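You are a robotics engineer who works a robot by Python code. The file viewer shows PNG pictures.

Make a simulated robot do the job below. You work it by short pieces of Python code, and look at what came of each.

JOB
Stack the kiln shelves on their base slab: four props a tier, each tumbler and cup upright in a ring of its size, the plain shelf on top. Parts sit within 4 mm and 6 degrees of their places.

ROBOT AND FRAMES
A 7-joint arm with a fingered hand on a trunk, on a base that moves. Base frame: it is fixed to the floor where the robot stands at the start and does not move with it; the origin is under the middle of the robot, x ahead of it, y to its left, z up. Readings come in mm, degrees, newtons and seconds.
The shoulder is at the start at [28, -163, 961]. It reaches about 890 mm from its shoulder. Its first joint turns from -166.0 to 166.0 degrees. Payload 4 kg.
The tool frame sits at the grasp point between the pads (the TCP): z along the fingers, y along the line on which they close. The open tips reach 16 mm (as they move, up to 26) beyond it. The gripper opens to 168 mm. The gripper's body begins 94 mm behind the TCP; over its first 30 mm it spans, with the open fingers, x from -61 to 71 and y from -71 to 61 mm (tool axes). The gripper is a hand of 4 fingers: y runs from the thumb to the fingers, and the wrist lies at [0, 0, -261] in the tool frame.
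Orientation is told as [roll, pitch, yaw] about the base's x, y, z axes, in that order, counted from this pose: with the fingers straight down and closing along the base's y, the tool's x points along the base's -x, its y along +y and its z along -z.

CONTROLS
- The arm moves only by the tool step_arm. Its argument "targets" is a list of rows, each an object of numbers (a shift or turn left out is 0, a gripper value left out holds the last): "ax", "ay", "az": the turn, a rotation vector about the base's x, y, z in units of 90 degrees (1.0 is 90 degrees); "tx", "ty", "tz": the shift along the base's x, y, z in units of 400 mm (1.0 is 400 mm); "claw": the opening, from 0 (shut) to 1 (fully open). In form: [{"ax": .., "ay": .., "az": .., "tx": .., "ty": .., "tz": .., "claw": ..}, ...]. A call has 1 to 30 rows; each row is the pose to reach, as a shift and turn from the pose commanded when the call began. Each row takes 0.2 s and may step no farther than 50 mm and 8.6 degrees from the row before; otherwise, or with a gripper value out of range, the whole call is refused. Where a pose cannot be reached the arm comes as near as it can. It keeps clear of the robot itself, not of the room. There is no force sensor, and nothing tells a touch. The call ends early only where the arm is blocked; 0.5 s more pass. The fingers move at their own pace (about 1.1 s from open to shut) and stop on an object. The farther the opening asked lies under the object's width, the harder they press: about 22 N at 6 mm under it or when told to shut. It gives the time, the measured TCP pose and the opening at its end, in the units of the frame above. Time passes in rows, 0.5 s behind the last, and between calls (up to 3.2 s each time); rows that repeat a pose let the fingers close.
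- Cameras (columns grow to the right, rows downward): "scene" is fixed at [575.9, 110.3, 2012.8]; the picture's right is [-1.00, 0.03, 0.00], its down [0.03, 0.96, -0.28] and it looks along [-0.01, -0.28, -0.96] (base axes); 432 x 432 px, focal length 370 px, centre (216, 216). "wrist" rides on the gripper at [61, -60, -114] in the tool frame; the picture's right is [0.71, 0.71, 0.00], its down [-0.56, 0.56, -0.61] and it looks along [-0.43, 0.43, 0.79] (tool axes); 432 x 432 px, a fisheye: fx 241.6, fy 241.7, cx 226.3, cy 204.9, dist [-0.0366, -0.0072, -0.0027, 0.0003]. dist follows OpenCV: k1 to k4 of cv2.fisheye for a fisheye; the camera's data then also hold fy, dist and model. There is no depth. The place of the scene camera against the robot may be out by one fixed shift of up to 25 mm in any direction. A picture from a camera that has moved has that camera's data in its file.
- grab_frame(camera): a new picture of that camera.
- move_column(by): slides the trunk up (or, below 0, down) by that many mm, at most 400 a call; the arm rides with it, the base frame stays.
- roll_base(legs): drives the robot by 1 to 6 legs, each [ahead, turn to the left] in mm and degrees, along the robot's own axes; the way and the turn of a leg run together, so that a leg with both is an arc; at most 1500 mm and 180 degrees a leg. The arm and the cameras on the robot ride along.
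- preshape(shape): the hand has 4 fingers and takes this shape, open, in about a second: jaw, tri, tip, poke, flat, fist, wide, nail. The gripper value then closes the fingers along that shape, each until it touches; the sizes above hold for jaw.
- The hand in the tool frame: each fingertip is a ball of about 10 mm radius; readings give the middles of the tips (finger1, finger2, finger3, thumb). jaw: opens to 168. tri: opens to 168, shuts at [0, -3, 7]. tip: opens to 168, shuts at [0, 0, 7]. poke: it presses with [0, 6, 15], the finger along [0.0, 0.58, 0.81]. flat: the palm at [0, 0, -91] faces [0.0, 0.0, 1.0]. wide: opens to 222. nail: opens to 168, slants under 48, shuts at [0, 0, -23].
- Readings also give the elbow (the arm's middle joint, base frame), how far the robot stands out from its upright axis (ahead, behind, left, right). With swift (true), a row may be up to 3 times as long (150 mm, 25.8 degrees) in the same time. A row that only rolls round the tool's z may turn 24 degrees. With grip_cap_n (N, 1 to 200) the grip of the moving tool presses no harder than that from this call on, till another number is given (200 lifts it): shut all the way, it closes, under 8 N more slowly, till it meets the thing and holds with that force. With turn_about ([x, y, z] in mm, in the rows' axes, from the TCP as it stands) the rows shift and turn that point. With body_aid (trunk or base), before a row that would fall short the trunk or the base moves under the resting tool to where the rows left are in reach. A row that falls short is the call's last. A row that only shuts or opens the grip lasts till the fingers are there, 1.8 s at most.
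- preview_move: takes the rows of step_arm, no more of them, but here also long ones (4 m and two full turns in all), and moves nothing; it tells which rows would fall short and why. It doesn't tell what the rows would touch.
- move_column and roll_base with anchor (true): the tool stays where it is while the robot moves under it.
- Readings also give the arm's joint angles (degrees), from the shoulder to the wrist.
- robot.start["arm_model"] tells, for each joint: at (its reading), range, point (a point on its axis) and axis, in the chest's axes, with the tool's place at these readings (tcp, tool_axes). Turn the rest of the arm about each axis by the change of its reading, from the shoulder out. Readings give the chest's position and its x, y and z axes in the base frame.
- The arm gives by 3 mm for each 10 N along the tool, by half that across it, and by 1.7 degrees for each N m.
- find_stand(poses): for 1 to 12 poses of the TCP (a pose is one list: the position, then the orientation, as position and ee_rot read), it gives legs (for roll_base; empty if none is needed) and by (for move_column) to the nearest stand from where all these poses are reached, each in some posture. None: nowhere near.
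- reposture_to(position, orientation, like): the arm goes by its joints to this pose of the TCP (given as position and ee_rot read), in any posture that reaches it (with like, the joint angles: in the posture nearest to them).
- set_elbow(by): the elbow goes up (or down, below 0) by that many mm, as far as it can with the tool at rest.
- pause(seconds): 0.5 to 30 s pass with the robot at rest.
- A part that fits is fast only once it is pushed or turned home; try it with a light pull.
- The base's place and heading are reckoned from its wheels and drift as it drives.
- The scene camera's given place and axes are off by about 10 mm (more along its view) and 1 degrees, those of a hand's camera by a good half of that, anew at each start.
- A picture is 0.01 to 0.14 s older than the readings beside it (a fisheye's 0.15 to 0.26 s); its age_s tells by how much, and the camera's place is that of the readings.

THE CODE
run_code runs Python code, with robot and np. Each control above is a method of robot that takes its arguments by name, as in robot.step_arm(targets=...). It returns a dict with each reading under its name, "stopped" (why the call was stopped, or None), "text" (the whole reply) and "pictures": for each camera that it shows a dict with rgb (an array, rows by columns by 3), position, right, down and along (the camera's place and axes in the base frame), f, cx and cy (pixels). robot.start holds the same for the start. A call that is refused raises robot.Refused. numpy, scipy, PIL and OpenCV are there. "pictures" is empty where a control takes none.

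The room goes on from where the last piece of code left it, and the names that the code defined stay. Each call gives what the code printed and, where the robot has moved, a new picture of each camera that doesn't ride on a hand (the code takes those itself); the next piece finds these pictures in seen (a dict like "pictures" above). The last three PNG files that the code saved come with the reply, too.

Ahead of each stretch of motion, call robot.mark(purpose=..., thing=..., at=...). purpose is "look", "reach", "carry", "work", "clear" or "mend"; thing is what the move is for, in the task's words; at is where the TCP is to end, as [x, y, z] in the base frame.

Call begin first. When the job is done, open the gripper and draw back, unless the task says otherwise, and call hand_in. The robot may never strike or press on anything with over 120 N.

Request:
begin()

```text
The code runs in /workdir/runs/start0.
t: 0.0
position: [238.3, -304.2, 1143.0]
ee_rot: [0.1, 0.0, 0.1]
finger_gap: 167.9
shape: jaw
fingertips: [[92.4, 0.1, 7.0], [-0.6, 93.1, 7.2], [-92.6, 0.7, 6.8], [0.2, -94.0, 7.0]]
joint angles: [101.0, -67.0, -11.7, 88.7, 0.0, 103.0, -124.0]
elbow: [12.1, -152.9, 1306.3]
trunk travel left (down, up): [-525.0, 65.0]
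robot x, y, heading: [2.0, -3.2, -0.1]
stands out: [343.0, 255.0, 267.0, 410.0]
chest position: [-0.4, 0.1, 1041.6]
chest axes: [[1.0, 0.0, 0.0], [0.0, 1.0, 0.0001], [0.0, -0.0001, 1.0]]
at 0 s; pictures: scene
```

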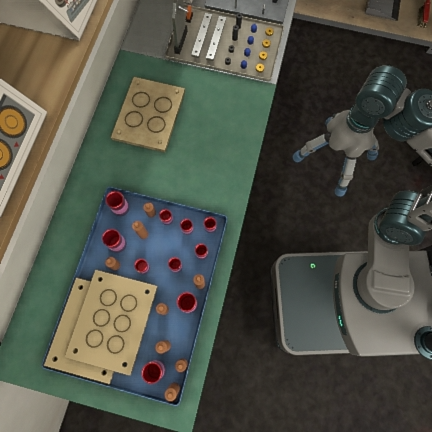

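```python
import numpy as np, cv2, json
from PIL import Image
s=robot.start
for k,v in s.items():
    if k not in('pictures',): print(k, v)
for k,p in s['pictures'].items():
    print(k,{a:b for a,b in p.items() if a!='rgb'})
im=s['pictures']['scene']['rgb']
Image.fromarray(im).resize((1296,1296),Image.LANCZOS).save('s0.png')
Image.fromarray(im[170:420,30:250]).resize((1100,1250),Image.BICUBIC).save('s1.png')
w=robot.grab_frame(camera='wrist')
print(w.keys()); print(w['text'])
p=w['pictures']['wrist']
print({a:b for a,b in p.items() if a!='rgb'})
Image.fromarray(p['rgb']).resize((864,864),Image.LANCZOS).save('w0.png')
```

```text
stopped None
text t: 0.0
position: [238.3, -304.2, 1143.0]
ee_rot: [0.1, 0.0, 0.1]
finger_gap: 167.9
shape: jaw
fingertips: [[92.4, 0.1, 7.0], [-0.6, 93.1, 7.2], [-92.6, 0.7, 6.8], [0.2, -94.0, 7.0]]
joint angles: [101.0, -67.0, -11.7, 88.7, 0.0, 103.0, -124.0]
elbow: [12.1, -152.9, 1306.3]
trunk travel left (down, up): [-525.0, 65.0]
robot x, y, heading: [2.0, -3.2, -0.1]
stands out: [343.0, 255.0, 267.0, 410.0]
chest position: [-0.4, 0.1, 1041.6]
chest axes: [[1.0, 0.0, 0.0], [0.0, 1.0, 0.0001], [0.0, -0.0001, 1.0]]
t 0.0
position [238.3, -304.2, 1143.0]
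ee_rot [0.1, 0.0, 0.1]
finger_gap 167.9
shape jaw
fingertips [[92.4, 0.1, 7.0], [-0.6, 93.1, 7.2], [-92.6, 0.7, 6.8], [0.2, -94.0, 7.0]]
joint angles [101.0, -67.0, -11.7, 88.7, 0.0, 103.0, -124.0]
elbow [12.1, -152.9, 1306.3]
trunk travel left (down, up) [-525.0, 65.0]
robot x, y, heading [2.0, -3.2, -0.1]
stands out [343.0, 255.0, 267.0, 410.0]
chest position [-0.4, 0.1, 1041.6]
chest axes [[1.0, 0.0, 0.0], [0.0, 1.0, 0.0001], [0.0, -0.0001, 1.0]]
arm_model {'at': [101.0, -67.04, -11.66, 88.68, 0.03, 102.98, -123.98], 'range': [[-164.0, 164.0], [-135.0, 135.0], [-84.0, 118.0], [2.0, 147.0], [-84.0, 84.0], [-115.0, 115.0], [-172.0, 172.0]], 'point': [[60.0, 0.0, -159.7], [28.4, -162.9, -79.7], [28.4, -162.9, 0.1], [13.6, -152.9, 264.2], [177.9, -263.5, 346.7], [238.4, -304.3, 363.6], [238.4, -304.3, 293.6]], 'axis': [[0.0, -0.0001, -1.0], [0.0, -0.0001, -1.0], [0.5585, 0.8295, -0.0001], [0.5585, 0.8295, -0.0001], [0.1862, -0.1255, -0.9745], [0.5589, 0.8292, 0.0], [0.0, 0.0, -1.0]], 'slides': [False, False, False, False, False, False, False], 'tcp': [238.4, -304.3, 102.8], 'tool_axes': [[-1.0, 0.0, 0.0], [0.0, 1.0, 0.0], [0.0, 0.0, -1.0]]}
scene {'position': array([ 575.9,  110.3, 2012.8]), 'right': array([-0.9996,  0.0269,  0.    ]), 'down': array([ 0.0258,  0.959 , -0.2822]), 'along': array([-0.0076, -0.2821, -0.9594]), 'f': 370.3, 'cx': 216.0, 'cy': 216.0, 'age_s': 0.111}
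wrist {'position': array([ 177.1, -365.4, 1255.9]), 'right': array([-7.067e-01,  7.075e-01,  1.000e-04]), 'down': array([0.5581, 0.5573, 0.6146]), 'along': array([ 0.4348,  0.4345, -0.7888]), 'f': 241.6, 'cx': 226.3, 'cy': 204.9, 'fy': 241.7, 'dist': array([-0.0366, -0.0072, -0.0027,  0.0003]), 'model': 'fisheye', 'age_s': 0.22}
dict_keys(['stopped', 'text', 'taken', 'pictures'])
taken
{'position': array([ 177.1, -365.4, 1255.9]), 'right': array([-7.067e-01,  7.075e-01,  1.000e-04]), 'down': array([0.5581, 0.5573, 0.6146]), 'along': array([ 0.4348,  0.4345, -0.7888]), 'f': 241.6, 'cx': 226.3, 'cy': 204.9, 'fy': 241.7, 'dist': array([-0.0366, -0.0072, -0.0027,  0.0003]), 'model': 'fisheye', 'age_s': 0.22}
at 0 s; pictures: s0.png, s1.png, w0.png
```

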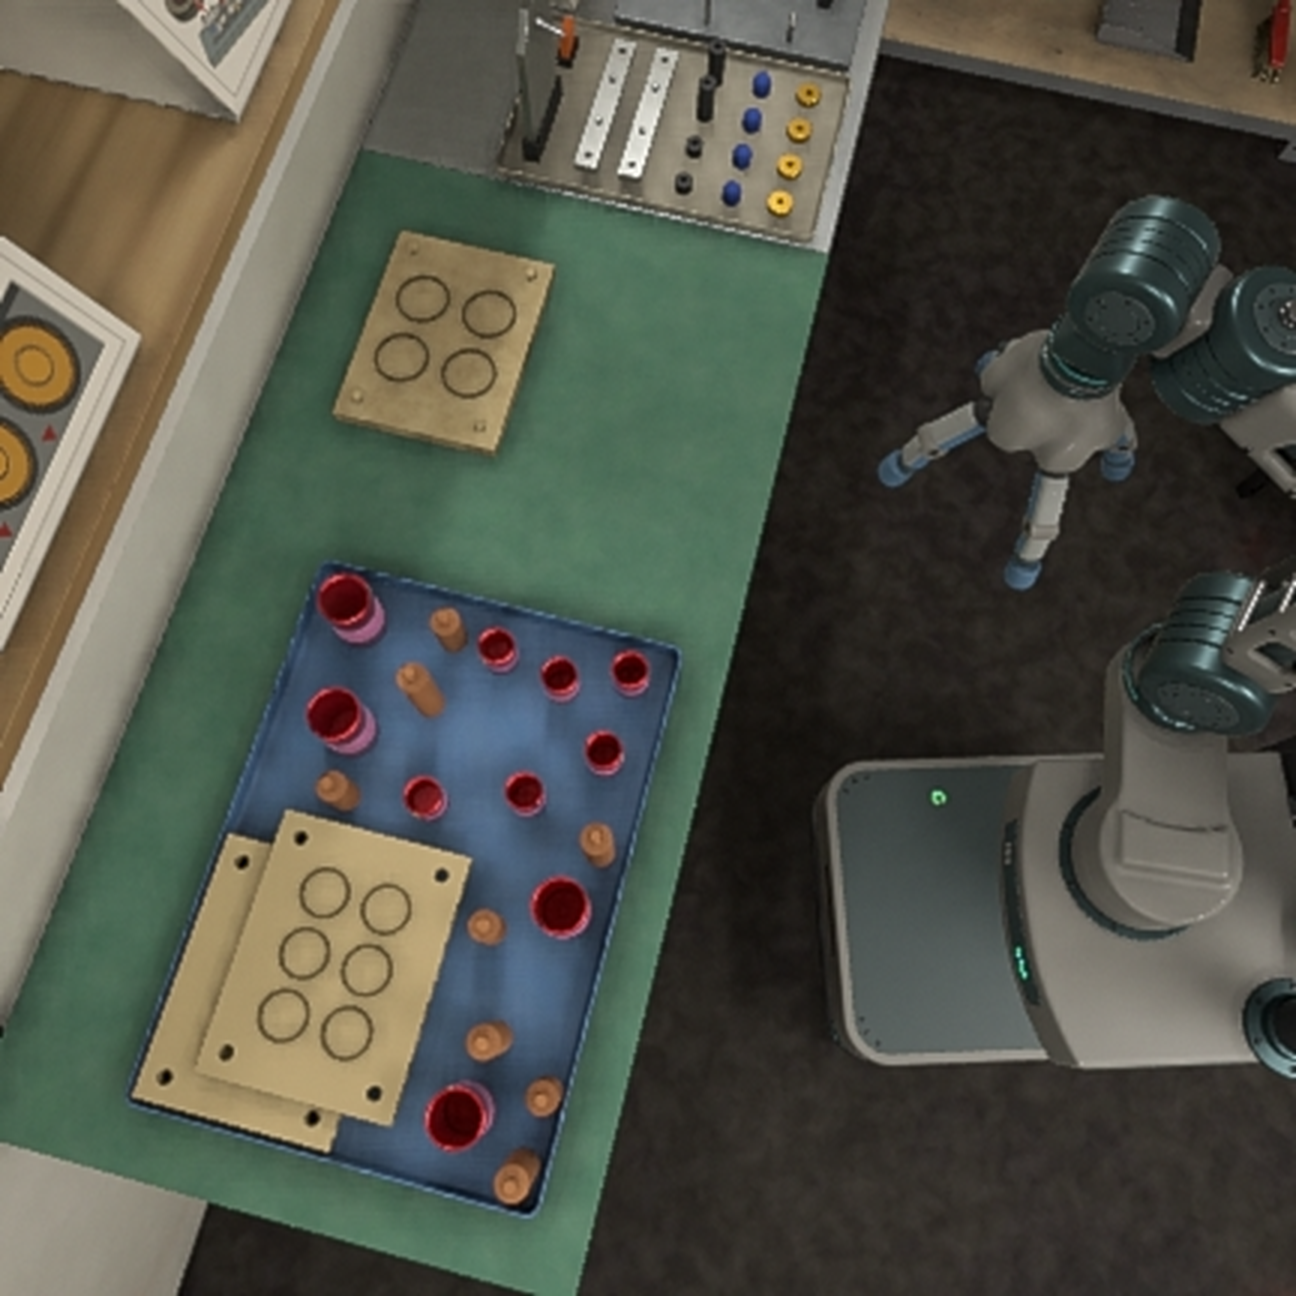

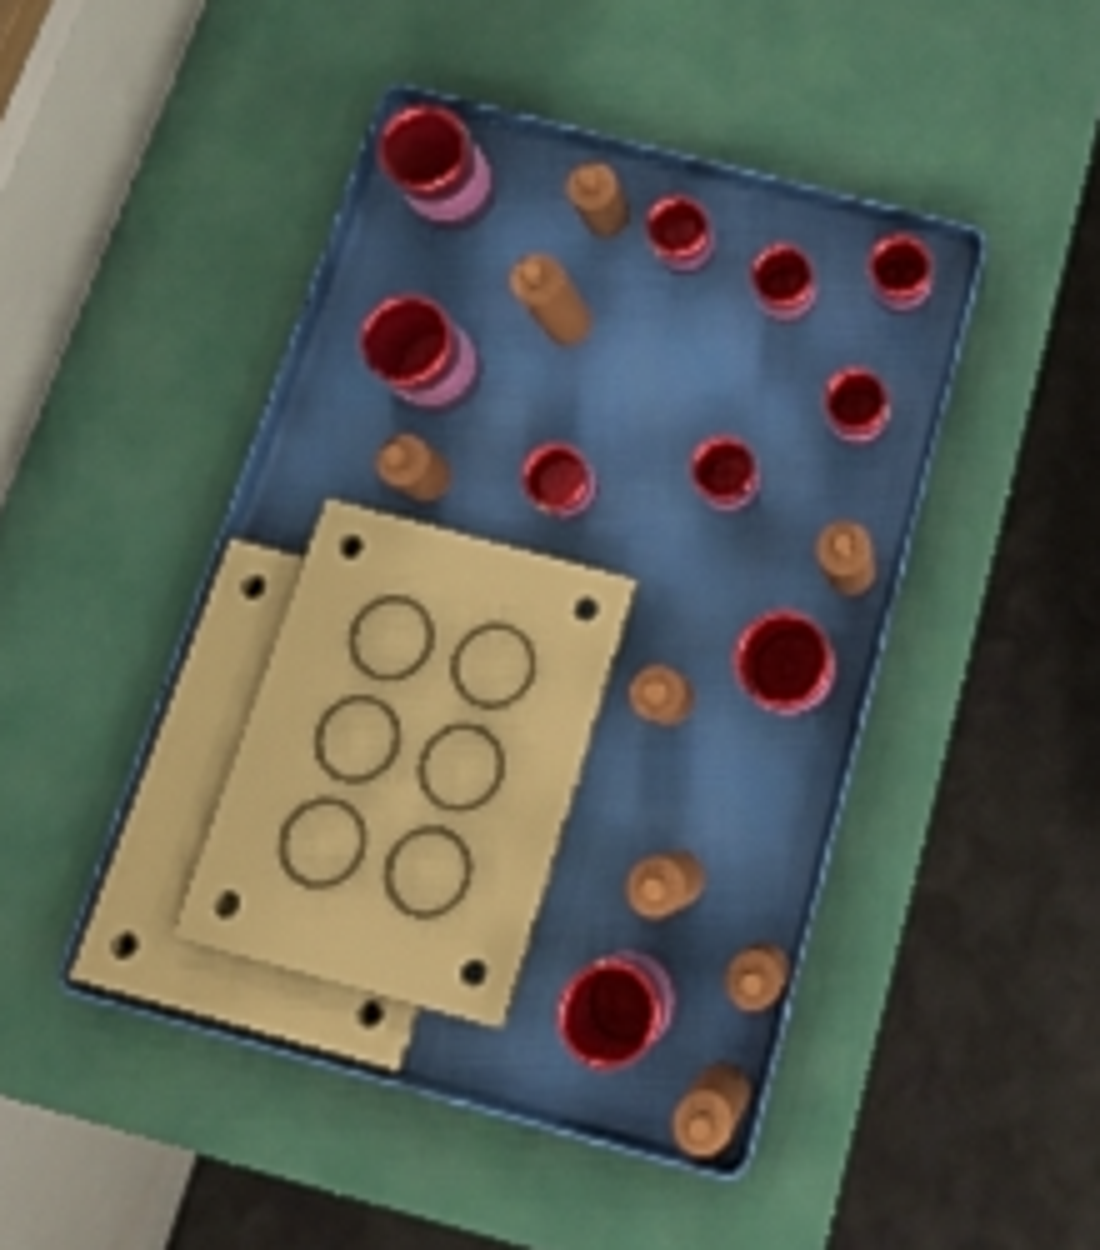

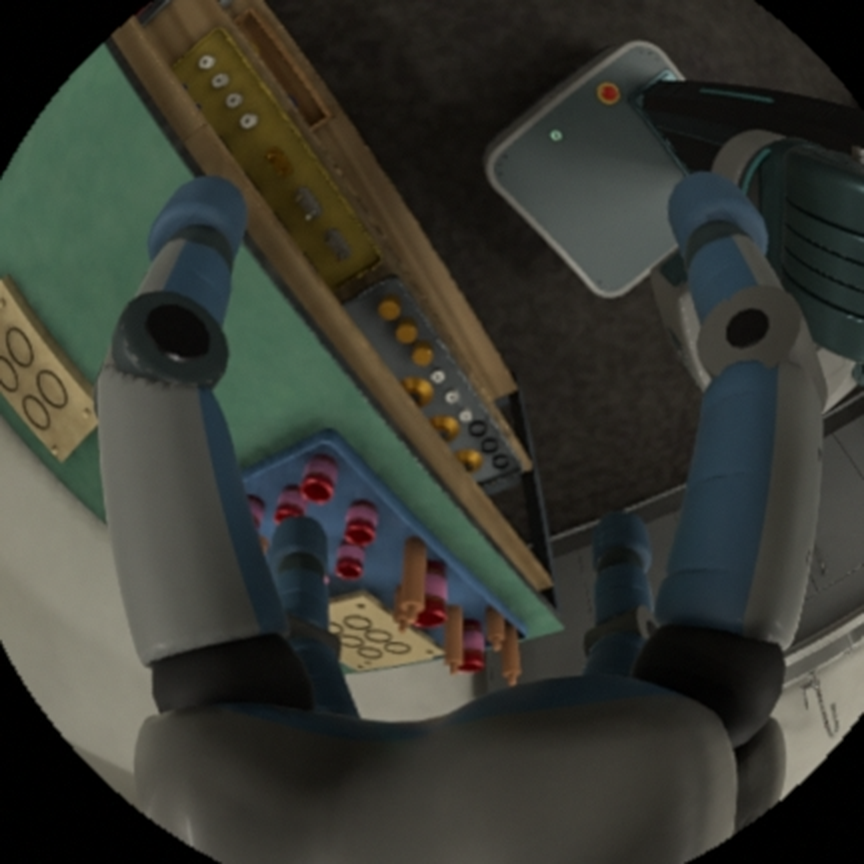

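```python
from scipy.spatial.transform import Rotation as Rot
from scipy.optimize import least_squares
def grab(cam,n=8):
    ims=[]
    for i in range(n):
        p=robot.grab_frame(camera=cam)['pictures'][cam]; ims.append(p['rgb'].astype(np.float32))
    p=dict(p); p['rgb']=np.mean(ims,0); p['sd']=np.std(ims,0).mean()
    return p
def ray(p,u,v):
    x=(u-p['cx'])/p['f']; y=(v-p['cy'])/p.get('fy',p['f'])
    if p.get('model')=='fisheye':
        td=np.hypot(x,y); th=td; k=p['dist']
        for _ in range(20):
            th=th-(th*(1+k[0]*th**2+k[1]*th**4+k[2]*th**6+k[3]*th**8)-td)/(1+3*k[0]*th**2+5*k[1]*th**4+7*k[2]*th**6+9*k[3]*th**8)
        d=np.array([np.sin(th)*x/max(td,1e-9),np.sin(th)*y/max(td,1e-9),np.cos(th)])
    else: d=np.array([x,y,1.])
    d=d[0]*p['right']+d[1]*p['down']+d[2]*p['along']
    return d/np.linalg.norm(d)
def proj(p,P):
    P=np.asarray(P,float); d=P-p['position']
    x=d@p['right']; y=d@p['down']; z=d@p['along']
    if p.get('model')=='fisheye':
        r=np.hypot(x,y); th=np.arctan2(r,z); k=p['dist']
        td=th*(1+k[0]*th**2+k[1]*th**4+k[2]*th**6+k[3]*th**8)
        return np.stack([p['cx']+p['f']*td*x/np.maximum(r,1e-9),p['cy']+p['fy']*td*y/np.maximum(r,1e-9)],-1)
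    return np.stack([p['cx']+p['f']*x/z,p['cy']+p['f']*y/z],-1)
def onz(p,u,v,z):
    d=ray(p,u,v); return p['position']+d*(z-p['position'][2])/d[2]
def tri(obs):
    A=np.zeros((3,3));b=np.zeros(3)
    for p,u,v in obs:
        d=ray(p,u,v);M=np.eye(3)-np.outer(d,d);A+=M;b+=M@p['position']
    X=np.linalg.solve(A,b)
    return X,[np.round(proj(p,X)-[u,v],2) for p,u,v in obs]
def crop(p,x0,y0,x1,y1,sc,name,gamma=1.0,grid=True,pts=None,lines=None):
    im=p['rgb'].astype(np.float32)
    M=np.array([[sc,0,-(x0)*sc],[0,sc,-(y0)*sc]],float)
    out=cv2.warpAffine(im,M,(int((x1-x0)*sc),int((y1-y0)*sc)),flags=cv2.INTER_CUBIC)
    out=(255*np.clip(out/255,0,1)**gamma).astype(np.uint8).copy()
    if grid:
        st=10 if sc>=5 else 20
        for x in range(int(np.ceil(x0/st))*st,int(x1),st):
            X=int((x-x0)*sc); cv2.line(out,(X,0),(X,8),(255,255,0),1); cv2.putText(out,str(x),(X+2,20),0,0.4,(255,255,0),1)
        for y in range(int(np.ceil(y0/st))*st,int(y1),st):
            Y=int((y-y0)*sc); cv2.line(out,(0,Y),(8,Y),(255,255,0),1); cv2.putText(out,str(y),(10,Y+4),0,0.4,(255,255,0),1)
    if pts is not None:
        for q in np.asarray(pts).reshape(-1,2):
            cv2.circle(out,(int(round((q[0]-x0)*sc)),int(round((q[1]-y0)*sc))),1,(0,255,0),-1)
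    if lines is not None:
        for L in lines:
            q=(np.asarray(L)-[x0,y0])*sc
            cv2.polylines(out,[np.round(q*16).astype(np.int32)],False,(0,255,0),1,cv2.LINE_AA,4)
    if name: Image.fromarray(out).save(name)
    return out
S0=grab('scene',24); W0=grab('wrist',24)
print(S0['sd'],W0['sd'])
crop(S0,100,65,200,165,11,'a.png')
crop(W0,110,200,290,360,7,'b.png',0.7)
crop(W0,0,120,80,250,8,'c.png',0.7)
```

```text
0.7405492 2.3691142
at 0 s; pictures: a.png, b.png, c.png
```

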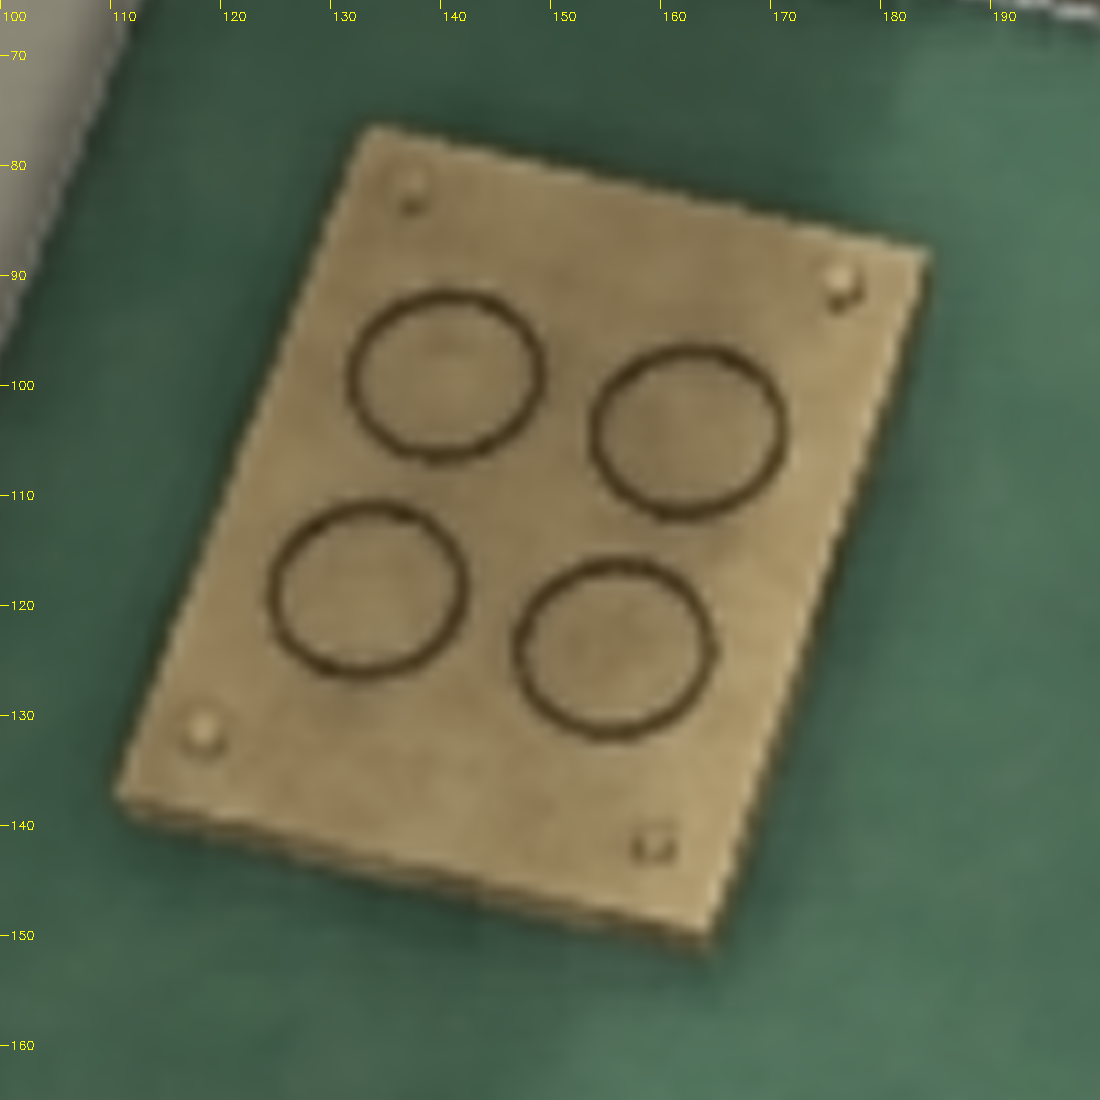

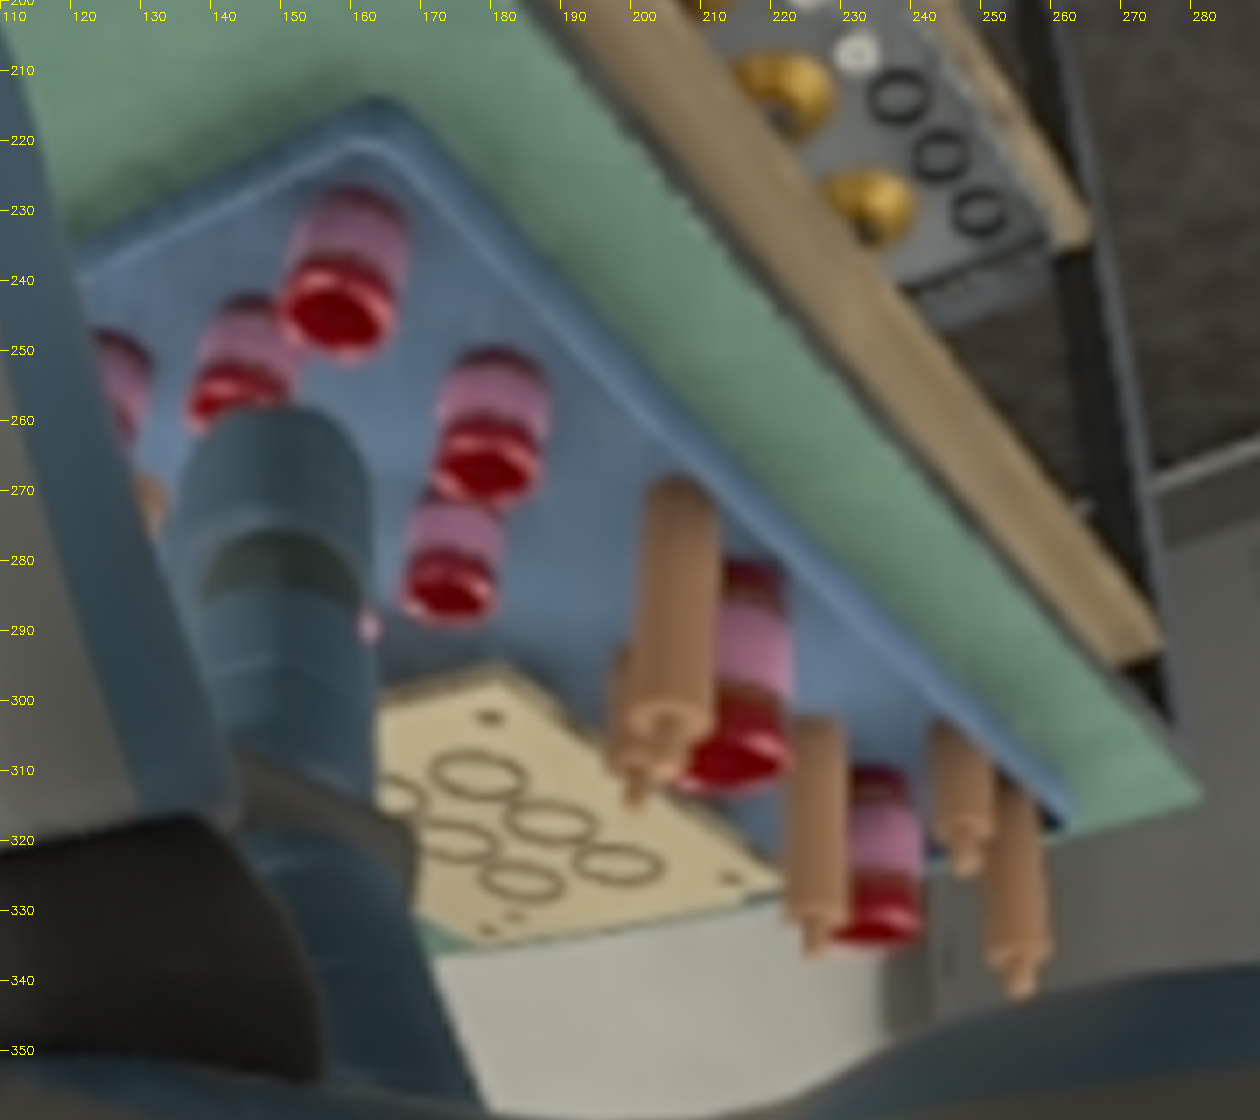

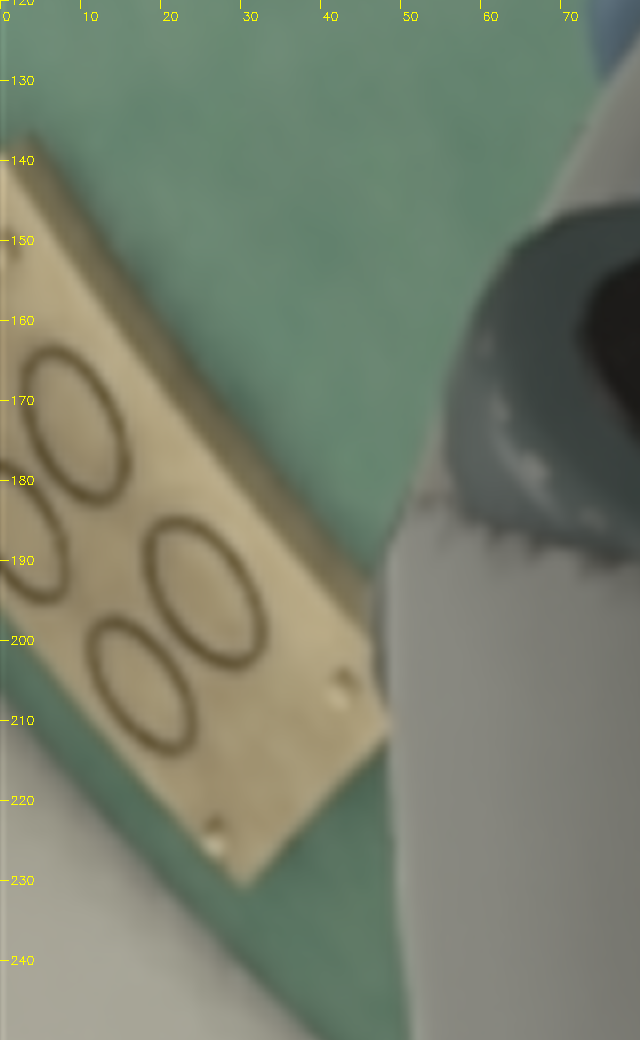

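```python
print(tri([(S0,155.8,124.0),(W0,25.6,194.0)]))
print(tri([(S0,162.5,104.2),(W0,9.4,173.2)]))
print(tri([(S0,133.4,118.6),(W0,17.6,205.8)]))
print(tri([(S0,110.4,137.5),(W0,30.5,231)]))
crop(S0,95,180,235,310,9,'a.png',0.8)
crop(S0,35,260,215,412,7,'b.png',0.8)
```

```text
(array([ 769.02313072, -570.97509202,  854.7994008 ]), [array([0.07, 0.52]), array([-0.49, -0.07])])
(array([ 746.89019241, -651.42328322,  854.00309388]), [array([0.02, 0.3 ]), array([-0.26, -0.04])])
(array([ 847.92181625, -593.17464797,  857.46290719]), [array([0.06, 0.46]), array([-0.39, -0.05])])
(array([ 925.13978552, -521.78258795,  856.5765439 ]), [array([0.09, 0.44]), array([-0.36, -0.04])])
at 0 s; pictures: a.png, b.png
```

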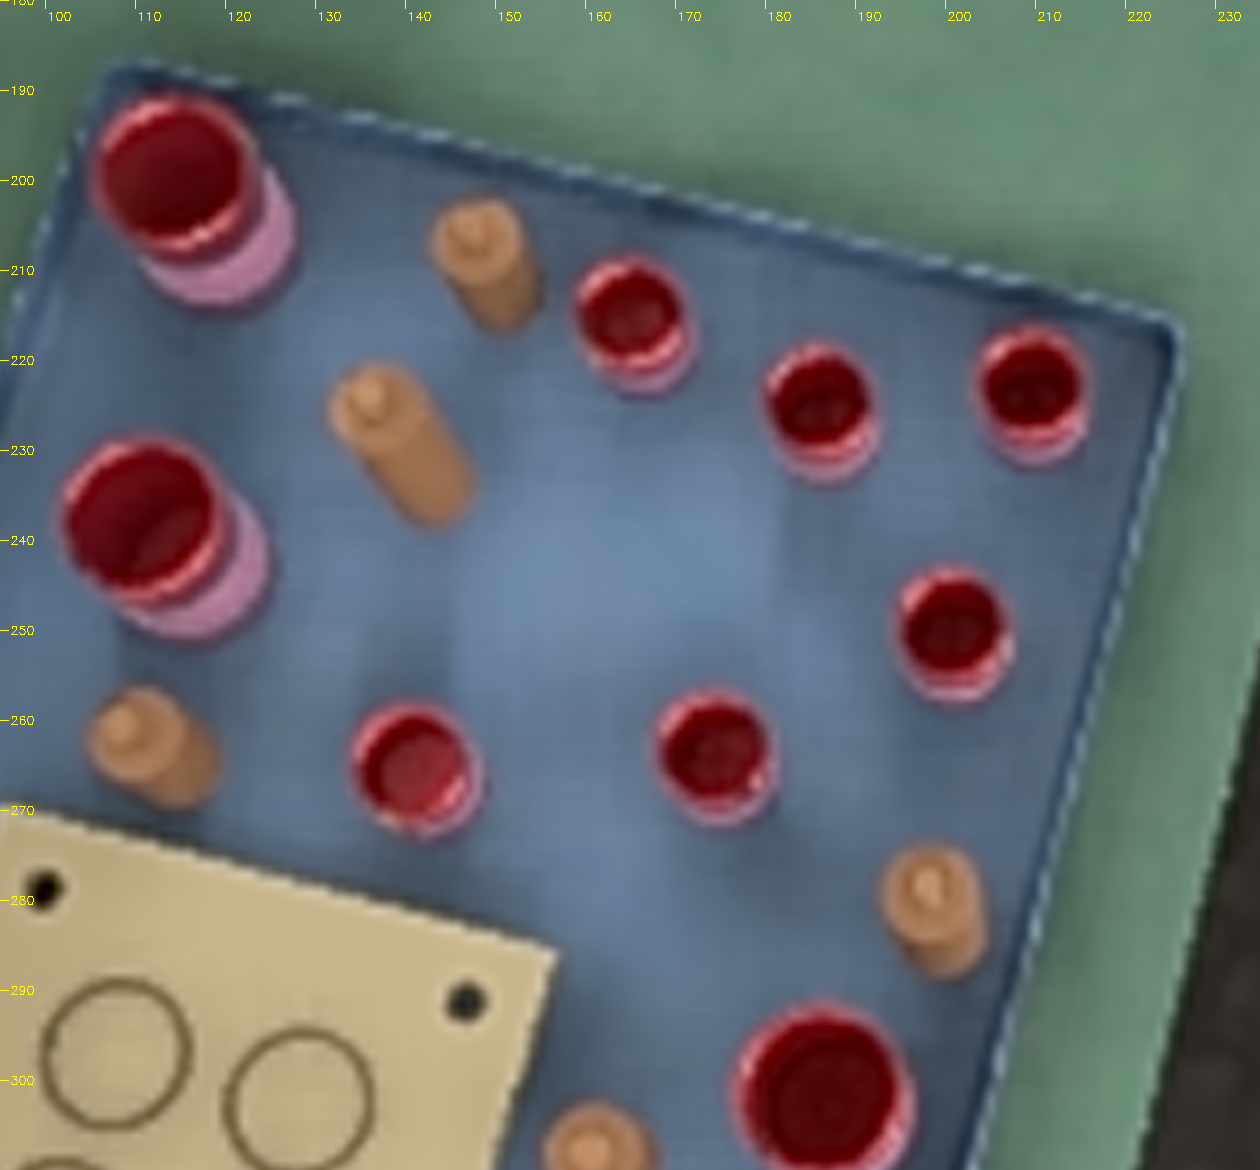

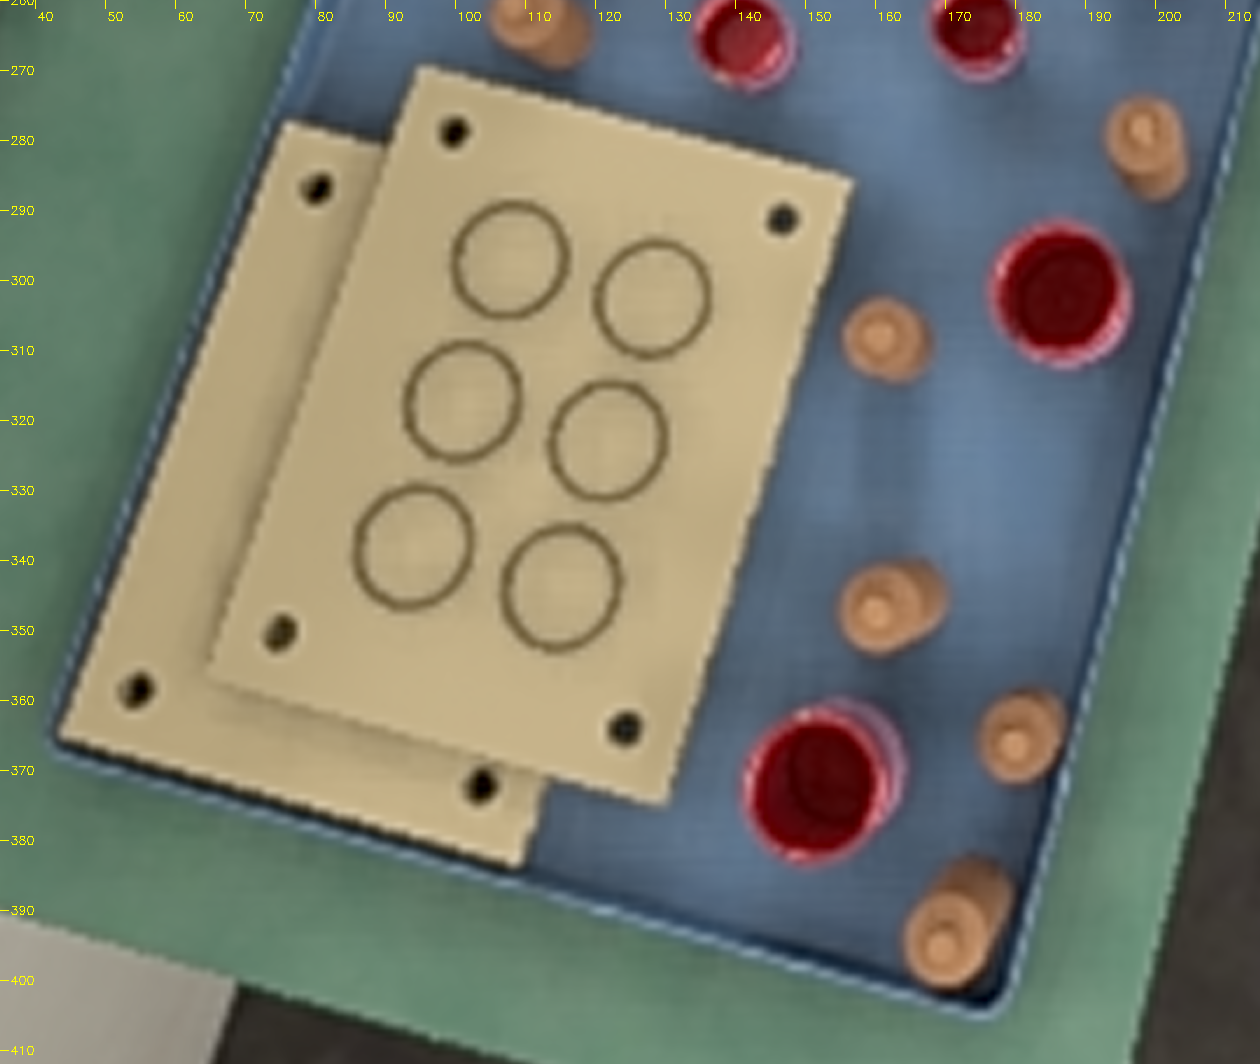

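```python
np.set_printoptions(precision=1,suppress=True,linewidth=160)
def T(a,b): 
    X,r=tri([(S0,*a),(W0,*b)]); print(X,r); return X
print('shelf holes'); T((146.7,291.3),(179.9,302.4)); T((124.2,364.0),(214.4,325.5)); T((74.9,350.4),(183.6,330.9)); T((54.3,358.6),(179.6,332.8))
print('rings'); T((128.2,302.7),(178.2,310.7));T((121.8,322.9),(188.9,317.4));T((115.2,344),(198.2,323.4));T((94,338.1),(184.5,326))
print('cups'); T((209.6,222.8),(158,244.8)); T((200.6,249.6),(179.5,267));T((174.3,263.2),(174,283.8))
print('tumb'); T((186.3,301.7),(214,308.5)); T((150.3,372),(233.5,331.5))
print('pegs'); T((198,278.5),(205,309)); T((160.6,308.2),(200.5,314));T((160,347),(225.8,335));T((179.8,365.9),(248,323.5));T((169.4,394.8),(255.8,340.8))
print('tray corner'); T((225.5,216.5),(162,220.3));
print('table corner'); T((192,431),(281.5,313.3));
sl=[(133.3,76.3),(184.7,87.7),(164.5,150),(110.4,137.5)]
C=np.array([onz(S0,*q,855) for q in sl]);print(C,np.linalg.norm(C-np.roll(C,1,0),axis=1))
pg=[(137.5,83),(176.5,91.6),(159.5,142),(118.6,132.2)]
C=np.array([onz(S0,*q,857) for q in pg]);print(C,np.linalg.norm(C-np.roll(C,1,0),axis=1))
rg=[(140.6,99.2),(162.6,104.3),(155.8,124),(133.4,118.6)]
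C=np.array([onz(S0,*q,855) for q in rg]);print(C,np.linalg.norm(C-np.roll(C,1,0),axis=1))
```

```text
shelf holes
[777.3  12.9 881. ] [array([1.4, 1.7]), array([-2. ,  0.1])]
[834.4 215.7 881.8] [array([2. , 2.1]), array([-2.1,  0.1])]
[978.  175.4 882.6] [array([1.7, 2.1]), array([-1.8,  0.1])]
[1039.8  197.2  870.4] [array([1.7, 2.2]), array([-1.8,  0.1])]
rings
[831.2  45.  882.5] [array([1.4, 1.7]), array([-1.9,  0.1])]
[846.8 102.8 882.6] [array([1.6, 2. ]), array([-2. ,  0.1])]
[863.3 160.5 882.6] [array([1.6, 1.9]), array([-1.9,  0.1])]
[925.6 142.5 884. ] [array([1.5, 1.8]), array([-1.7,  0.1])]
cups
[ 584.3 -194.4  884. ] [array([1.1, 1.6]), array([-2.6,  0. ])]
[ 613.1 -108.6  885.9] [array([1.4, 1.7]), array([-2.7,  0.1])]
[694.4 -68.9 883.4] [array([1.4, 1.8]), array([-2.4,  0.1])]
tumb
[653.5  49.9 930.9] [array([1.9, 1.9]), array([-2.6,  0.1])]
[751.9 233.8 925.7] [array([2.2, 2. ]), array([-2.3,  0.1])]
pegs
[618.4 -10.9 968. ] [array([1.6, 1.7]), array([-2.6,  0.1])]
[729.5  64.4 919.3] [array([1.4, 1.5]), array([-1.9,  0.1])]
[722.  167.3 965.8] [array([1.8, 1.7]), array([-2. ,  0.1])]
[671.9 220.4 922.4] [array([2.3, 1.9]), array([-2.4,  0.2])]
[694.1 284.7 967.8] [array([2.5, 2.1]), array([-2.3,  0.2])]
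tray corner
[ 533.2 -222.1  859.3] [array([0.9, 1.2]), array([-2.2,  0. ])]
table corner
[644.9 400.5 836.9] [array([2.3, 1.7]), array([-1.9,  0.2])]
[[ 855.4 -771.9  855. ]
 [ 667.2 -718.3  855. ]
 [ 737.4 -471.4  855. ]
 [ 926.  -524.3  855. ]] [257.4 195.7 256.7 195.8]
[[ 838.6 -741.3  857. ]
 [ 696.7 -701.3  857. ]
 [ 754.8 -501.3  857. ]
 [ 897.9 -543.   857. ]] [207.  147.5 208.3 149.1]
[[ 825.7 -674.6  855. ]
 [ 746.4 -651.5  855. ]
 [ 769.2 -572.9  855. ]
 [ 848.7 -596.5  855. ]] [81.5 82.6 81.9 82.9]
at 0 s; pictures: none, as the robot has not moved
```

```python
for poses in ([[838,-741,960,0,0,-15]],[[838,-741,960,0,0,-15],[898,-543,960,0,0,-15]],[[838,-741,960,0,0,-15],[898,-543,1080,0,0,-15],[880,-270,920,0,0,-15]],[[940,115,870,0,0,-15]],[[838,-741,960,0,0,-15],[940,115,870,0,0,-15]],[[797,-622,1060,0,0,-15]]):
    try:
        r=robot.find_stand(poses=poses); print(poses,'\n  ',r['text'])
    except Exception as e: print(e)
sh=[(94.5,269.2),(157,285.3),(130,375),(64.5,356.5)]
C=np.array([onz(S0,*q,882) for q in sh]);print(C,np.linalg.norm(C-np.roll(C,1,0),axis=1))
sh=[(99.8,278.8),(146.7,291.3),(124.2,364.0),(74.9,350.4)]
C=np.array([onz(S0,*q,882) for q in sh]);print(C,np.linalg.norm(C-np.roll(C,1,0),axis=1))
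for q in [(275,84),(192,431),(235,250)]: print(onz(S0,*q,837))
crop(W0,40,0,432,330,3,'a.png',0.6)
crop(S0,250,40,432,380,4,'b.png',0.6)
```

```text
[[838, -741, 960, 0, 0, -15]] 
   legs: None
by: None
[[838, -741, 960, 0, 0, -15], [898, -543, 960, 0, 0, -15]] 
   legs: None
by: None
[[838, -741, 960, 0, 0, -15], [898, -543, 1080, 0, 0, -15], [880, -270, 920, 0, 0, -15]] 
   legs: None
by: None
[[940, 115, 870, 0, 0, -15]] 
   legs: [[0.0, 45.0], [954.6, 0.0], [0.0, -45.0]]
by: 0.0
[[838, -741, 960, 0, 0, -15], [940, 115, 870, 0, 0, -15]] 
   legs: None
by: None
[[797, -622, 1060, 0, 0, -15]] 
   legs: None
by: None
[[ 942.4  -62.9  882. ]
 [ 750.7   -9.1  882. ]
 [ 822.5  239.5  882. ]
 [1011.9  185.3  882. ]] [257.8 199.1 258.8 197. ]
[[924.4 -33.3 882. ]
 [781.3   7.8 882. ]
 [840.1 210.  882. ]
 [983.4 169.6 882. ]] [211.3 148.9 210.5 148.9]
[ 334.8 -738.1  837. ]
[651.4 396.  837. ]
[ 508.5 -119.6  837. ]
at 0 s; pictures: scene, a.png, b.png
```

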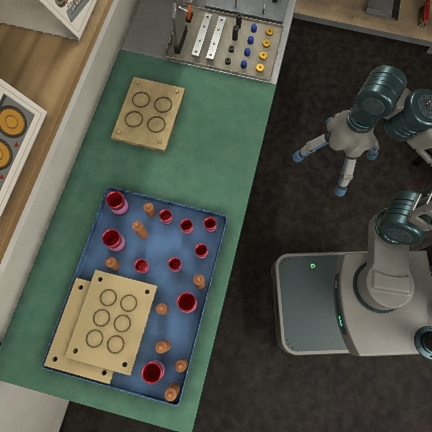

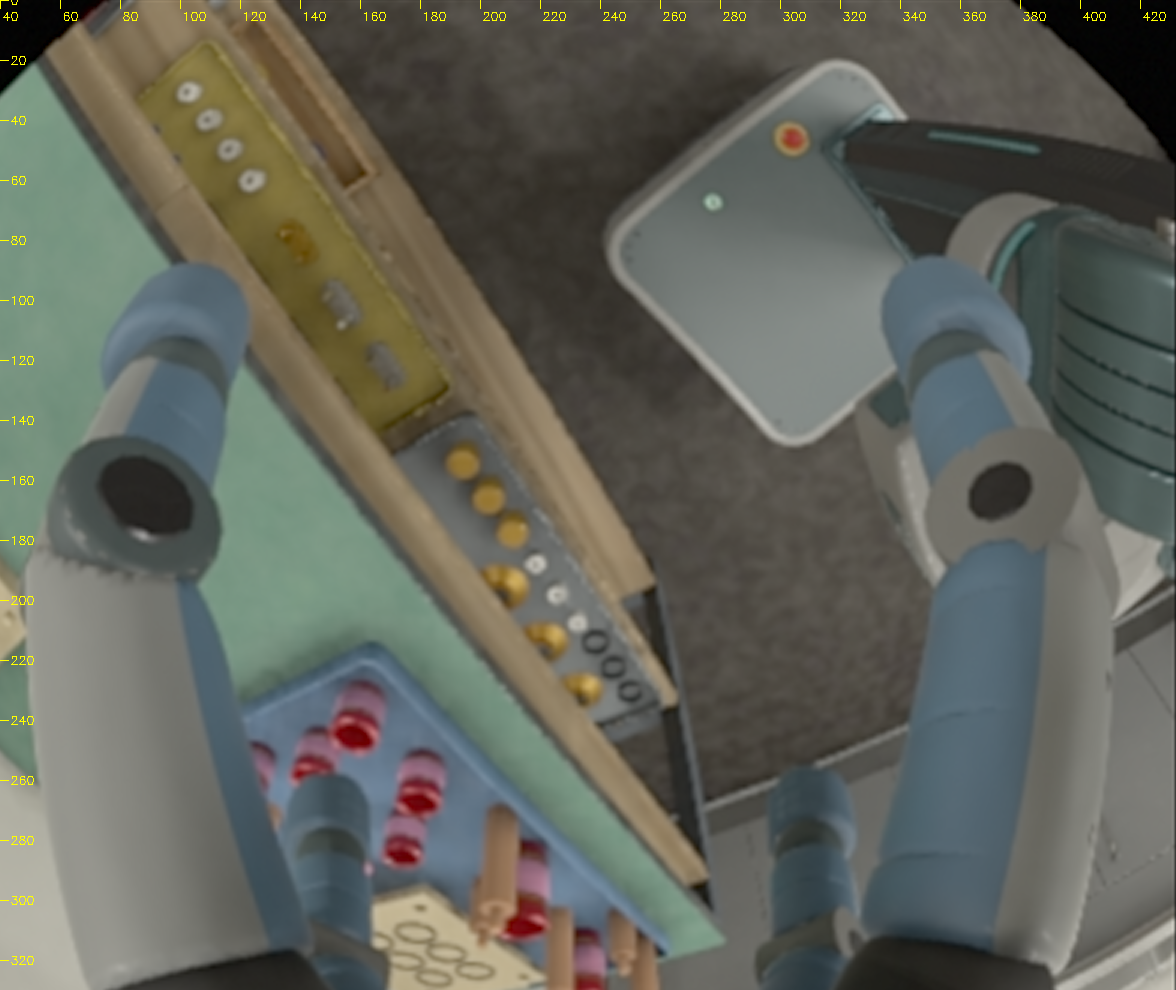

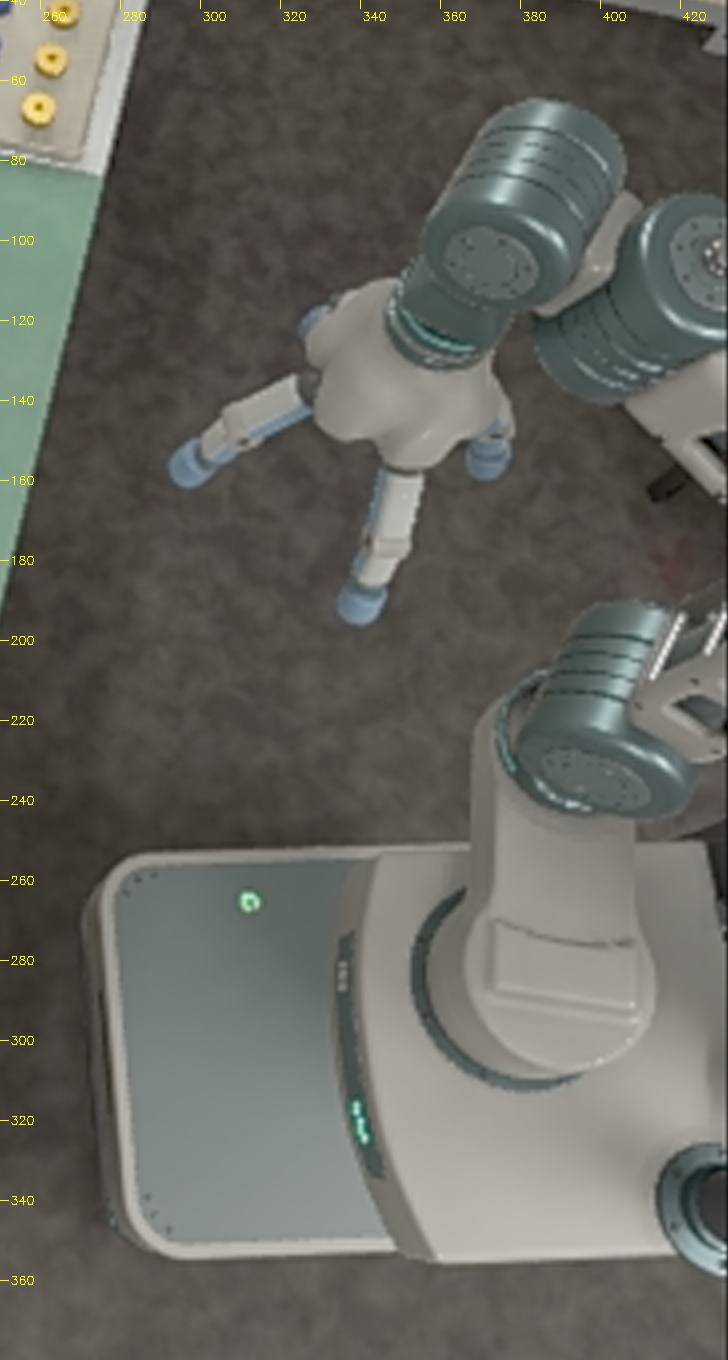

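```python
X=T((312.2,265.3),(277.6,67.3))
for q in [(272,300),(271,272),(300,253),(300,354),(276,340)]: print(q,onz(S0,*q,X[2]),onz(S0,*q,X[2]-60))
for q in [(242,84),(304,148),(272,121),(275,48),(320,20)]: print('w',q,onz(W0,*q,X[2]))
A=np.radians(-15.6); U=np.array([np.cos(A),np.sin(A),0]); V=np.array([-np.sin(A),np.cos(A),0]); Z=np.array([0,0,1.])
def uv(P): P=np.asarray(P,float); return np.stack([P@U,P@V,P[...,2]],-1)
def xy(u,v,z): return u*U+v*V+z*Z
print('table edge wrist',[uv(onz(W0,*q,837)) for q in [(52,20),(130,135),(200,216),(281,313)]])
for z in (0,50,100,200,300,400,500):
    print(z,'low',uv(onz(W0,257,194,z)),uv(onz(W0,165,50,z)),'mid',uv(onz(W0,264,232,z)),'leg',uv(onz(W0,259,197,z)))
for z in (700,750,800): print(z,uv(onz(W0,275,293,z)),uv(onz(W0,276,303,z)))
R0=np.diag([-1.,1,-1])
def Rof(e): return Rot.from_euler('xyz',e,degrees=True).as_matrix()@R0
def eof(R): return Rot.from_matrix(R@R0.T).as_euler('xyz',degrees=True)
def Rtool(az,tilt,roll):
    # az: azimuth to which the fingers lean (deg), tilt from vertical, roll: yaw of the upright hand
    a=np.radians(az); ax=np.array([np.sin(a),-np.cos(a),0])
    return Rot.from_rotvec(ax*np.radians(tilt)).as_matrix()@Rot.from_euler('z',roll,degrees=True).as_matrix()@R0
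print(Rtool(0,30,0)[:,2]*10)
def stand(legs):
    x,y,h=2.,-3.2,np.radians(-0.1)
    for d,t in legs:
        t=np.radians(t)
        if abs(t)<1e-6: x+=d*np.cos(h);y+=d*np.sin(h)
        else: x+=d/t*(np.sin(h+t)-np.sin(h)); y+=d/t*(np.cos(h)-np.cos(h+t))
        h+=t
    return x,y,np.degrees(h)
for u in (800,830,860,890,920,950):
    P=xy(u,-200,900)
    r=robot.find_stand(poses=[list(P)+[0,0,-15]])
    if r['legs'] is not None:
        x,y,h=stand(r['legs']); print(u,r['legs'],r['by'],uv([x,y,0]),h)
    else: print(u,None)
```

```text
[  85.5 -155.9  189.2] [array([1.6, 0.7]), array([-1.8,  0.4])]
(272, 300) [303.4   2.5 189.2] [294.5  -1.  129.2]
(271, 272) [ 299.  -131.9  189.2] [ 289.9 -139.8  129.2]
(300, 253) [ 147.9 -222.4  189.2] [ 133.8 -233.3  129.2]
(300, 354) [190.9 249.7 189.2] [178.3 254.3 129.2]
(276, 340) [297.4 185.4 189.2] [288.3 187.9 129.2]
w (242, 84) [ 247.7 -198.6  189.2]
w (304, 148) [237.4 242.2 189.2]
w (272, 121) [268.4  24.5 189.2]
w (275, 48) [  24.9 -226.2  189.2]
w (320, 20) [-239.2 -207.6  189.2]
table edge wrist [array([ 502.2, -596.9,  837. ]), array([ 507.5, -261.5,  837. ]), array([497.5, -21.5, 837. ]), array([507. , 558.4, 837. ])]
0 low [534.7 567.8   0. ] [ 533.2 -461.8    0. ] mid [632.6 903.3   0. ] leg [533.4 595.7   0. ]
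50 low [524.2 533.   50. ] [ 522.7 -455.6   50. ] mid [618.1 855.2  50. ] leg [522.9 559.9  50. ]
100 low [513.6 498.3 100. ] [ 512.2 -449.3  100. ] mid [603.6 807.1 100. ] leg [512.4 524.1 100. ]
200 low [492.4 428.9 200. ] [ 491.1 -436.7  200. ] mid [574.7 711.  200. ] leg [491.3 452.4 200. ]
300 low [471.2 359.4 300. ] [ 470.1 -424.2  300. ] mid [545.7 614.8 300. ] leg [470.2 380.7 300. ]
400 low [450.1 290.  400. ] [ 449.  -411.7  400. ] mid [516.7 518.6 400. ] leg [449.2 309.1 400. ]
500 low [428.9 220.6 500. ] [ 428.  -399.1  500. ] mid [487.8 422.5 500. ] leg [428.1 237.4 500. ]
700 [537.4 616.4 700. ] [567.4 712.6 700. ]
750 [513.3 533.6 750. ] [540.6 621.2 750. ]
800 [489.1 450.8 800. ] [513.7 529.7 800. ]
[ 5.   0.  -8.7]
800 [[0.0, -45.0], [212.1, 0.0], [0.0, 105.0]] 0.0 [ 187.4 -107.     0. ] 59.90000000000001
830 [[0.0, -45.0], [212.1, 0.0], [0.0, 105.0]] 0.0 [ 187.4 -107.     0. ] 59.90000000000001
860 [[0.0, -45.0], [212.1, 0.0], [0.0, 105.0]] 0.0 [ 187.4 -107.     0. ] 59.90000000000001
890 [[0.0, -45.0], [212.1, 0.0], [0.0, 105.0]] 0.0 [ 187.4 -107.     0. ] 59.90000000000001
920 None
950 None
at 0 s; pictures: scene
```

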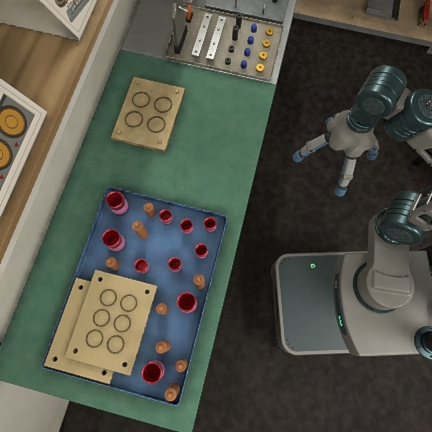

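```python
px=dict(T1=(114.3,199.2,928),T2=(110.8,237.5,928),T3=(186.3,301.7,928),T4=(150.3,372,928),
 L1=(136.0,224.3,968),L2=(198,278.5,968),L3=(160,347,968),L4=(169.4,394.8,968),
 S1=(147.2,205.8,921),S2=(108.8,260.8,921),S3=(160.6,308.2,921),S4=(179.8,365.9,921),
 C1=(164.8,214.3,885),C2=(186,224.2,885),C3=(209.6,222.8,885),C4=(200.6,249.6,885),C5=(174.3,263.2,885),C6=(140.7,265.2,885),
 RS=(111.4,321,882),PS=(91.5,329,870))
it={k:uv(onz(S0,*v)) for k,v in px.items()}
def need(u,v,z,u0,v0,m=15):
    d=np.hypot(u-u0,v-v0)
    for t in range(0,70):
        h=d-261*np.sin(np.radians(t))-166; dz=z+261*np.cos(np.radians(t))-1106
        if np.hypot(h,dz)<553-m: return t
for k,p in it.items(): print(k,p,[need(p[0]-10,p[1],p[2]-20,275,v0) for v0 in (-100,-150,-200,-250,-300)])
for nm,(du,dv,z) in dict(FR1=(74,-105,970),FL1=(74,105,970),NR1=(-74,-105,970),FR2=(74,-105,1050),FL2=(74,105,1050),NR2=(-74,-105,1050),TFR=(41,-41,950),CFR=(32,-63,1030),sh1=(0,0,1000),sh2=(0,0,1075)).items():
    print(nm,[need(925+du,-385+dv,z,275,v0) for v0 in (-100,-150,-200,-250,-300)])
tips=np.array(s['fingertips'])@R0.T+np.array(s['position'])
print(proj(S0,tips),proj(W0,tips))
crop(S0,280,105,390,205,9,'a.png',0.7,pts=proj(S0,tips))
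crop(W0,0,0,432,432,2.5,'b.png',0.7,pts=proj(W0,tips))
```

```text
T1 [921.  -24.5 928. ] [0, 0, 0, 0, 0]
T2 [892.5  93.6 928. ] [0, 0, 0, 0, 6]
T3 [622.9 219.9 928. ] [0, 0, 0, 0, 0]
T4 [668.4 423.5 928. ] [0, 0, 7, 17, 27]
L1 [820.2  44.3 968. ] [0, 0, 0, 0, 0]
L2 [604.2 152.3 968. ] [0, 0, 0, 0, 0]
L3 [656.  352.1 968. ] [0, 0, 0, 3, 13]
L4 [599.5 457.7 968. ] [0, 0, 8, 18, 28]
S1 [817.8 -30.6 921. ] [0, 0, 0, 0, 0]
S2 [877.9 161.3 921. ] [0, 0, 0, 5, 11]
S3 [690.1 255.1 921. ] [0, 0, 0, 0, 0]
S4 [595.2 390.  921. ] [0, 0, 0, 3, 13]
C1 [764.8 -26.6 885. ] [0, 0, 0, 0, 0]
C2 [690.8 -11.6 885. ] [0, 0, 0, 0, 0]
C3 [619.8 -34.1 885. ] [0, 0, 0, 0, 0]
C4 [625.5  55.9 885. ] [0, 0, 0, 0, 0]
C5 [692.8 116.3 885. ] [0, 0, 0, 0, 0]
C6 [790.7 147.2 885. ] [0, 0, 0, 0, 0]
RS [825.8 325.  882. ] [0, 4, 12, 20, 29]
PS [878.7 361.6 870. ] [11, 18, 26, 36, 47]
FR1 [29, 24, 20, 16, 13]
FL1 [13, 11, 9, 8, 8]
NR1 [2, 0, 0, 0, 0]
FR2 [34, 29, 25, 21, 18]
FL2 [18, 16, 14, 13, 13]
NR2 [7, 2, 0, 0, 0]
TFR [16, 11, 8, 5, 2]
CFR [20, 16, 12, 9, 6]
sh1 [7, 3, 0, 0, 0]
sh2 [13, 9, 6, 3, 1]
[[377.3 154. ]
 [346.  188.5]
 [306.2 155.9]
 [337.5 122.6]] [[347.6  99.3]
 [305.1 261.1]
 [148.  261.3]
 [103.3  97.4]]
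at 0 s; pictures: a.png, b.png
```

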